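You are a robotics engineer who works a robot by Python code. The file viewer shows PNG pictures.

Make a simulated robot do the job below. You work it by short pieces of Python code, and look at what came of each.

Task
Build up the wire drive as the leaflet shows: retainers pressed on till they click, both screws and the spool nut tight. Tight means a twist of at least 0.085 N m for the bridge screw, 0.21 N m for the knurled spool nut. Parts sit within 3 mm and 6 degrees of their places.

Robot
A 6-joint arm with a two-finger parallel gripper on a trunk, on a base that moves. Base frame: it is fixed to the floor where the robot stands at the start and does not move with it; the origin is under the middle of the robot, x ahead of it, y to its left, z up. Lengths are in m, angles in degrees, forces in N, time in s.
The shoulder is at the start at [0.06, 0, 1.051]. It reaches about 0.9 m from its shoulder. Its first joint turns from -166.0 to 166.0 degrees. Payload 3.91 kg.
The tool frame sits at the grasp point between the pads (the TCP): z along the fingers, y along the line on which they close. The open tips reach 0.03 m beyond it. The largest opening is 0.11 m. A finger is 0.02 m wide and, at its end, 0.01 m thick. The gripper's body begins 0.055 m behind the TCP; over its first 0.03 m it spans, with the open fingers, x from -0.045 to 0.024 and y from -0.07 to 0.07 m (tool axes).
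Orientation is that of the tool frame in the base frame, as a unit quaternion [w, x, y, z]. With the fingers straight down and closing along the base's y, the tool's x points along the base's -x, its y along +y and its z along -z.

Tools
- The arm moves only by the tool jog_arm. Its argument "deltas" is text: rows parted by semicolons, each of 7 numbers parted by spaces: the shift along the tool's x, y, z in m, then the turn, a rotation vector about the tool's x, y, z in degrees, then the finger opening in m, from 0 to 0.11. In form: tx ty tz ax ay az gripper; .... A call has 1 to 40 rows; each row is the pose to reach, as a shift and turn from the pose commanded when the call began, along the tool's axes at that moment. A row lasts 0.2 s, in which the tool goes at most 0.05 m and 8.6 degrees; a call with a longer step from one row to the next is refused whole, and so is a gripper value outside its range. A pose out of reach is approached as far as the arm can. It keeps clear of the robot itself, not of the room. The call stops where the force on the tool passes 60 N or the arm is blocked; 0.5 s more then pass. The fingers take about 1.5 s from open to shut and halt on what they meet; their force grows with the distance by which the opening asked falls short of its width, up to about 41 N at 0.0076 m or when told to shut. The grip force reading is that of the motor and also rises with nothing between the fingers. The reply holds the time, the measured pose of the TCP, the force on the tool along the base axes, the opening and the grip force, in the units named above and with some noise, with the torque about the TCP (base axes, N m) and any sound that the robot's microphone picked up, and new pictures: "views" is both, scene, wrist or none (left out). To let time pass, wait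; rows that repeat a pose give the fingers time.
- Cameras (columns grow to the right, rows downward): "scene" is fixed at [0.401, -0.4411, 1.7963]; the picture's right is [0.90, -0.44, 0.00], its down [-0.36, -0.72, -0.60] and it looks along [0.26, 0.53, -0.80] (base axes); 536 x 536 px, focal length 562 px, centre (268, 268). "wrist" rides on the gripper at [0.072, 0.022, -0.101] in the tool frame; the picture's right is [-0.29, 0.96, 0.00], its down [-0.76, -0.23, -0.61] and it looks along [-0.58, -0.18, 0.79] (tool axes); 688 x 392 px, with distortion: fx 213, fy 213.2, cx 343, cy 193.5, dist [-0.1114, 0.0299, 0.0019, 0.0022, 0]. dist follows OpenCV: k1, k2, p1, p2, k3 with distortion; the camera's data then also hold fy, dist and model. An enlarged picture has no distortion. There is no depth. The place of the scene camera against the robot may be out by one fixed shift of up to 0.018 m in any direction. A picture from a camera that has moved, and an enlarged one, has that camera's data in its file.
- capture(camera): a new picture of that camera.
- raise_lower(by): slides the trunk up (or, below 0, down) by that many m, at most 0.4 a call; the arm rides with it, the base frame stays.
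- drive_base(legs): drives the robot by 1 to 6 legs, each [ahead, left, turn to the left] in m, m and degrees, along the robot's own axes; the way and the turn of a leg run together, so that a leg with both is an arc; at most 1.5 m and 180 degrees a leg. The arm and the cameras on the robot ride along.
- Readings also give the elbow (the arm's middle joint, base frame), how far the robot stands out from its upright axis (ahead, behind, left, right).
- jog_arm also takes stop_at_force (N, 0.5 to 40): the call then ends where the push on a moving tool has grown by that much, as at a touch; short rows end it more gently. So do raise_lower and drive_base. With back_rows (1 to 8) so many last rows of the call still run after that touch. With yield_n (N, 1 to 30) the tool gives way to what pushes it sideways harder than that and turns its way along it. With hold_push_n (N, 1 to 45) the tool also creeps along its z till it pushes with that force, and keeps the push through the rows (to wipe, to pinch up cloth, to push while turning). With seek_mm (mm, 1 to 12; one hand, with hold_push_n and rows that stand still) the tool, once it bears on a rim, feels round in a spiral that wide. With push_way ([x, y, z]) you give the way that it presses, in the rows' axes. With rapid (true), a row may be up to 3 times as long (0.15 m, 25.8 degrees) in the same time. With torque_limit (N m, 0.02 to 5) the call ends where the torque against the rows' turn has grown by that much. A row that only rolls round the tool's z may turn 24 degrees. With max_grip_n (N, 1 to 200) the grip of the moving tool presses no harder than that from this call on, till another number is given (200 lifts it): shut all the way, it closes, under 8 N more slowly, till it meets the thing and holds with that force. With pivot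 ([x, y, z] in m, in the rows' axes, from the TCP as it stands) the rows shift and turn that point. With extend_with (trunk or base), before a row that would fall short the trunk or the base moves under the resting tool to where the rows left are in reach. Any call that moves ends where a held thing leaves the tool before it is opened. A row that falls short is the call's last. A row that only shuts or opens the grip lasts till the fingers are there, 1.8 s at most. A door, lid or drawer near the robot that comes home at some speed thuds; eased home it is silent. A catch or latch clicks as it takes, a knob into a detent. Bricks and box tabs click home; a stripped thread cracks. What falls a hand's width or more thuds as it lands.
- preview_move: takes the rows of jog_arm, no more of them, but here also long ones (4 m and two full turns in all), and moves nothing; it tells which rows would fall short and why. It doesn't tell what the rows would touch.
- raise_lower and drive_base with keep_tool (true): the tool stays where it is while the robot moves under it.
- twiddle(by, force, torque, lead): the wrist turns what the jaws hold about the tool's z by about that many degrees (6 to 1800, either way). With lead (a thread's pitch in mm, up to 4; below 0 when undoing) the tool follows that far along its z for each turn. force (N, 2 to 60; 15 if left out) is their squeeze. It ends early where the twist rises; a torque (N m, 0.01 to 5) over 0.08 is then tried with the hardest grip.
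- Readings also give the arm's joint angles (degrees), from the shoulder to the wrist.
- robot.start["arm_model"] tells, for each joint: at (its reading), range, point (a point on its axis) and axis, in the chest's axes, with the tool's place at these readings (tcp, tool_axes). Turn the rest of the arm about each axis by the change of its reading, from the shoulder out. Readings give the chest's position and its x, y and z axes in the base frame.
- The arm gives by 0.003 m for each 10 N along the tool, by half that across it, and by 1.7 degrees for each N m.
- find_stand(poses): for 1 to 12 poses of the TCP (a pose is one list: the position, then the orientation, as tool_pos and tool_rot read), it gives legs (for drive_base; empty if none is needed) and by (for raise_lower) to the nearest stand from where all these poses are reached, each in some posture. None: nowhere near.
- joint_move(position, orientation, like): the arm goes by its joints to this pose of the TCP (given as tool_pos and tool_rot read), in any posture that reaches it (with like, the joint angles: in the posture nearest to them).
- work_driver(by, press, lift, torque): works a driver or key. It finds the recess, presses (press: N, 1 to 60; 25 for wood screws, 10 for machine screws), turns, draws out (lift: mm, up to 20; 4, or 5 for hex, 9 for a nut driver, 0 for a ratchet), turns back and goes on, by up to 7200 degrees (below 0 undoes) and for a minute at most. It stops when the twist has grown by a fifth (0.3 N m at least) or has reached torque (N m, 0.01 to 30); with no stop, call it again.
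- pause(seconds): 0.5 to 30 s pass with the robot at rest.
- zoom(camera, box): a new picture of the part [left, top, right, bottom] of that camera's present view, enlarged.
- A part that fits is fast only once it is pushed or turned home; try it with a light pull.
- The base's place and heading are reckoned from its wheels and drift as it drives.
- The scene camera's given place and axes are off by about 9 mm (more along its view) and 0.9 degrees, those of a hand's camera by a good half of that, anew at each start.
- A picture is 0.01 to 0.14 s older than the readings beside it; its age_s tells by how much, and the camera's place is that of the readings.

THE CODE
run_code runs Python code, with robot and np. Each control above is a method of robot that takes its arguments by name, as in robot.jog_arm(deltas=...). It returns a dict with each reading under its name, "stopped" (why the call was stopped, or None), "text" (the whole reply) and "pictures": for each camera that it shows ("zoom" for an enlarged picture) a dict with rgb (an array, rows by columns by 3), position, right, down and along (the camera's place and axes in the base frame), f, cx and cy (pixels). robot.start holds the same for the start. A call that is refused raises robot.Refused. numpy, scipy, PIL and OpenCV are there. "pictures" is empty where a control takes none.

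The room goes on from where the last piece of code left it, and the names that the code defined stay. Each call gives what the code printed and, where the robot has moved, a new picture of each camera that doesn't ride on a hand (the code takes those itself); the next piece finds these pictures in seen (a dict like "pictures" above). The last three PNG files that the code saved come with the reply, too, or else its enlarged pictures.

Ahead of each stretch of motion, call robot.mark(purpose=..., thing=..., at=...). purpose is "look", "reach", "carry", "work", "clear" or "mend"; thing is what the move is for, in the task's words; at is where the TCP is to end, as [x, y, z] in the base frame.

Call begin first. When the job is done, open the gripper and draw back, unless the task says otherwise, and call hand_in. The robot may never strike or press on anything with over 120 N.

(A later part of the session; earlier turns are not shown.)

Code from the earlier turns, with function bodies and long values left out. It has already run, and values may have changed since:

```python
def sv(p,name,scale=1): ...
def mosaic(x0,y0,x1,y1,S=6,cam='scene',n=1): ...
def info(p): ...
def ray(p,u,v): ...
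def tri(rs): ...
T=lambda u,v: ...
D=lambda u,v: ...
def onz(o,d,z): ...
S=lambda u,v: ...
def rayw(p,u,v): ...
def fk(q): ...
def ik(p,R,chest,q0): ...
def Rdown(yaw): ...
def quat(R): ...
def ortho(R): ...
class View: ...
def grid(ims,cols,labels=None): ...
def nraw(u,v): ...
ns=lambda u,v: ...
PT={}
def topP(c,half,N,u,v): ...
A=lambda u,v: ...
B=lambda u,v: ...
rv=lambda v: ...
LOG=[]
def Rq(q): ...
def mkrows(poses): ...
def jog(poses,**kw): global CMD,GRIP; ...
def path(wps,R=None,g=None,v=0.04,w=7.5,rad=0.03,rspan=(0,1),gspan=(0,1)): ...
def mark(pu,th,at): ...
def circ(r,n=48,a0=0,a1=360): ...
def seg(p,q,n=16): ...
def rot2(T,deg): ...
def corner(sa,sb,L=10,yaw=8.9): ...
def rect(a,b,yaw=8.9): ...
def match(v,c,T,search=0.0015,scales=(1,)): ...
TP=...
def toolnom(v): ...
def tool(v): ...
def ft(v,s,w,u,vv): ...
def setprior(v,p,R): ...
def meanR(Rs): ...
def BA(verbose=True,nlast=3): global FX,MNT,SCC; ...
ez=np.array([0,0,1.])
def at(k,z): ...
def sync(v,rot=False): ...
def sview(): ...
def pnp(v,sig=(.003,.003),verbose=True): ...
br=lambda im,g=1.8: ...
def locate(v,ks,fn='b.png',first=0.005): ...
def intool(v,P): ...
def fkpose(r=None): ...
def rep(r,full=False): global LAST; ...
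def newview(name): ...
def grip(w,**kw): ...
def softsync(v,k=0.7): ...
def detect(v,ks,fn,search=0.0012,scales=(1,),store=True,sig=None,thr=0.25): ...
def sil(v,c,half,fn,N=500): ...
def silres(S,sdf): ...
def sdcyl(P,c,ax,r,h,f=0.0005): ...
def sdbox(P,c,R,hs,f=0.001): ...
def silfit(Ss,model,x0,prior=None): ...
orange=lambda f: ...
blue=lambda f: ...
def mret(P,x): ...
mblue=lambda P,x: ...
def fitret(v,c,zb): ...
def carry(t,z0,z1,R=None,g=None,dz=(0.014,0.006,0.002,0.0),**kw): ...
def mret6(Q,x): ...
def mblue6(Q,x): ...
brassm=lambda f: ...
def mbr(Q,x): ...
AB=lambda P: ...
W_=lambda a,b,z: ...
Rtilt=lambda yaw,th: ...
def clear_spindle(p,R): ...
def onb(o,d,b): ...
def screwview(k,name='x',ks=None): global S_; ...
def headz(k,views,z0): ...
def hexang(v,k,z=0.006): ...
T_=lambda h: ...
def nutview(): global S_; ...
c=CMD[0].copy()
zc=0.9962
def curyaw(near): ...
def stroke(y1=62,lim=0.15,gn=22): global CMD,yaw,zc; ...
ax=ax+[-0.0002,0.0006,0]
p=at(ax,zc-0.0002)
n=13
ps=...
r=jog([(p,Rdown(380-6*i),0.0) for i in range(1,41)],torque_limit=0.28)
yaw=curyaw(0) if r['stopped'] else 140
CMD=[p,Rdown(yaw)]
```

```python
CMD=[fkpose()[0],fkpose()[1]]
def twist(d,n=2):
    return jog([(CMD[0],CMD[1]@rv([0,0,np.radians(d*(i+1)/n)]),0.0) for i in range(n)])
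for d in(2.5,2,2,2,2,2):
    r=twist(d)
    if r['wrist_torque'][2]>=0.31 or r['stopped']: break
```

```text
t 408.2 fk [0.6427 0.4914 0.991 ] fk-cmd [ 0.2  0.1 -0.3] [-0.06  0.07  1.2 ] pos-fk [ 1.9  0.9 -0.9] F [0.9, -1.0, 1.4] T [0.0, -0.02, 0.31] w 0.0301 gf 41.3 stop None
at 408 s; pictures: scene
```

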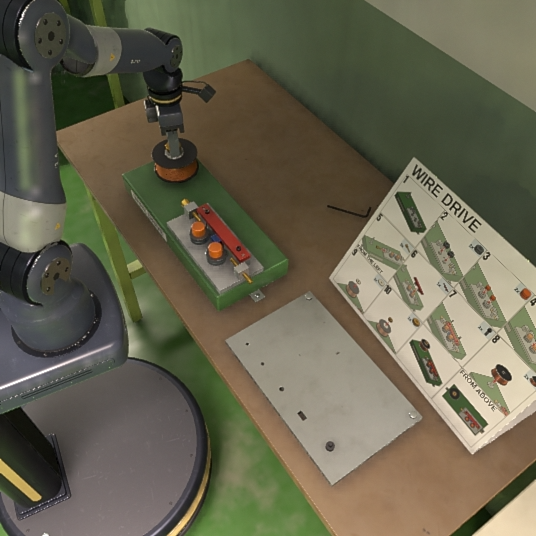

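```python
e=np.array([0.625,0.43,1.13]);mark('clear','knurled spool nut',e)
r=grip(0.05)
r=jog(path([at(CMD[0],1.06),e],None,0.05,rad=0.03,v=0.035))
VF=newview('VF');locate(VF,['plateA','plateB','plateC','plateD','pin1','pin2','inlet','spool2'],fn=None)
S_=sview()
for k in'12': headz(k,(VF,S_),0.006)
for nm in('shaft1','shaft2'):
    P=at(nm,.931);x,i=silfit([sil(v,P+.009*ez,.018,orange) for v in(VF,S_)],mret6,[*P,0,0],lambda x:x[3:]*30);print(nm,(x[:3]-P)*1000)
Q,sc_,s,o=match(S_,at('spindle',0.9713),TP['nut'],0.002);print('nut top',sc_,tri([S_.ray(S_.n(Q)),(PT['spindle'],ez)]))
sv(br(S_.look([0.635,0.33,0.93],0.17,1300),1.25),'a.png')
sv(br(VF.look([0.635,0.26,0.93],0.105,1200),1.25),'b.png')
print([ (l[2]['clock'],t) for l in LOG for t in l[2]['text'].split('\n') if 'heard' in t])
```

```text
t 409.0 fk [0.6427 0.4913 0.9903] fk-cmd [ 0.1  0.1 -1. ] [-0.12  0.16  0.6 ] pos-fk [ 1.   0.4 -1.2] F [0.1, 0.1, -0.5] T [0.01, 0.02, -0.02] w 0.0503 gf 0.0 stop None
    mean force: [-0.04, -0.21, 0.24]
t 410.9 fk [0.6255 0.4285 1.1304] fk-cmd [ 0.5 -1.5  0.4] [-0.09  0.15  0.57] pos-fk [ 1.   1.3 -0.2] F [0.6, 0.3, -1.1] T [0.02, 0.0, -0.01] w 0.0503 gf 0.0 stop None
pnp VF tool [0.6261 0.4279 1.1305] d [ 0.4  -1.    0.04] [ 0.07 -0.03 -0.03] sd [0.5  0.3  0.45] {'plateA': 2.0, 'plateB': 0.5, 'plateC': 0.5, 'pin1': 0.7, 'inlet': 1.0, 'spool2': 2.0}
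head [('wrist', 1.18, 6.35, 0.0), ('scene', 0.72, 5.89, 0.0)]
head [('wrist', 0.0, 2.74, 0.8), ('scene', 0.76, 5.97, 0.0)]
shaft1 [-0.0447 -0.0513  0.5273]
shaft2 [-0.0645 -0.1879  0.5033]
nut top 0.7739116431729703 (array([0.6426, 0.4912, 0.9713]), [np.float64(0.0), np.float64(0.0)])
[(44.9, 'heard: snap'), (59.9, 'heard: snap')]
at 411 s; pictures: scene, a.png, b.png
```

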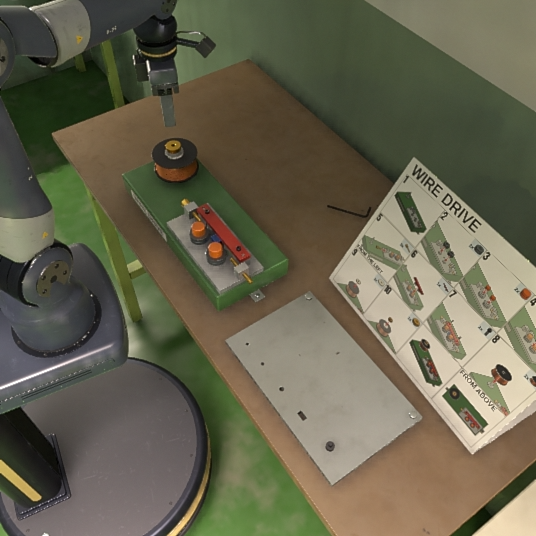

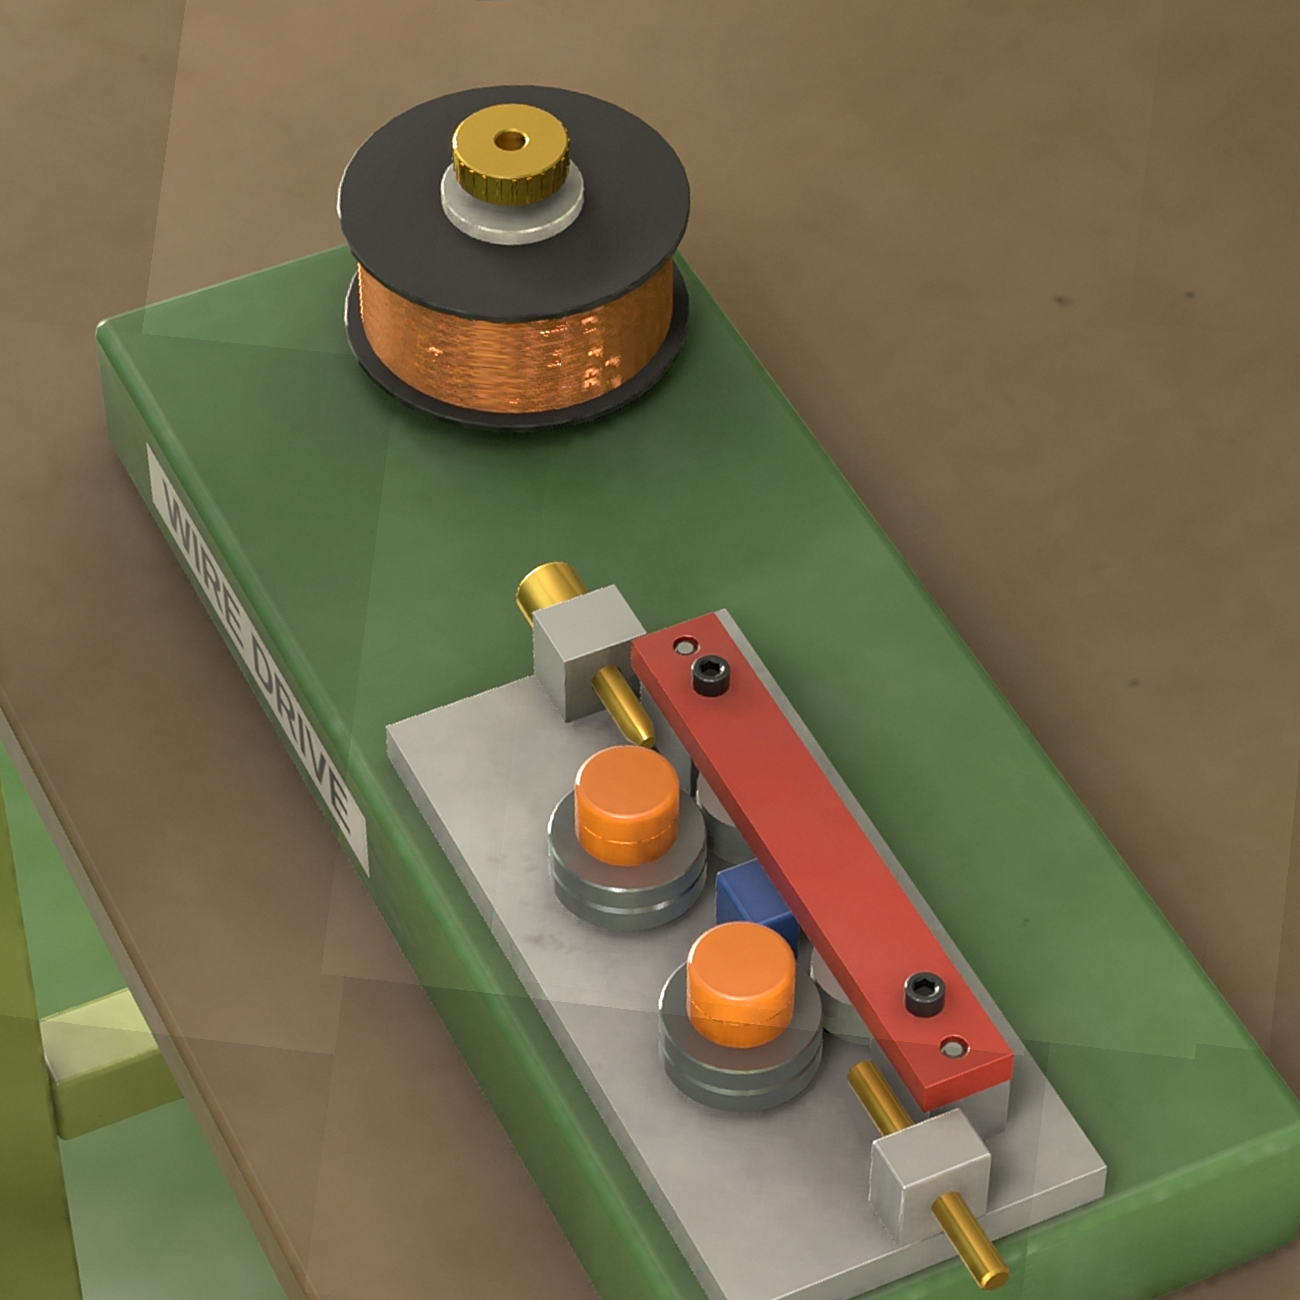

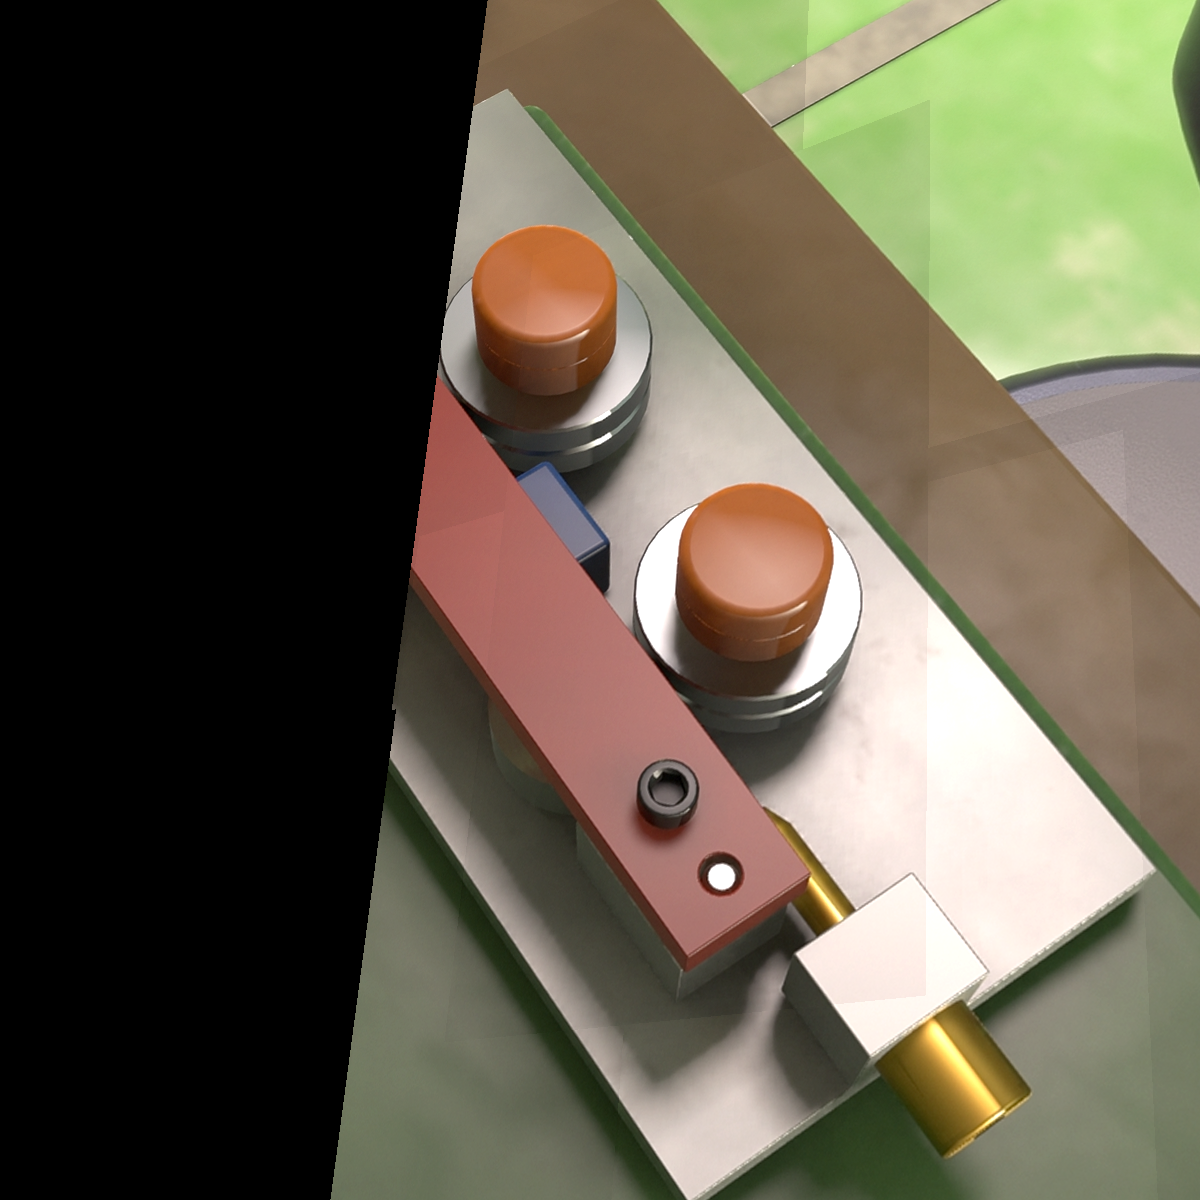

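Request:
hand_in()

```text
Handed in.
```

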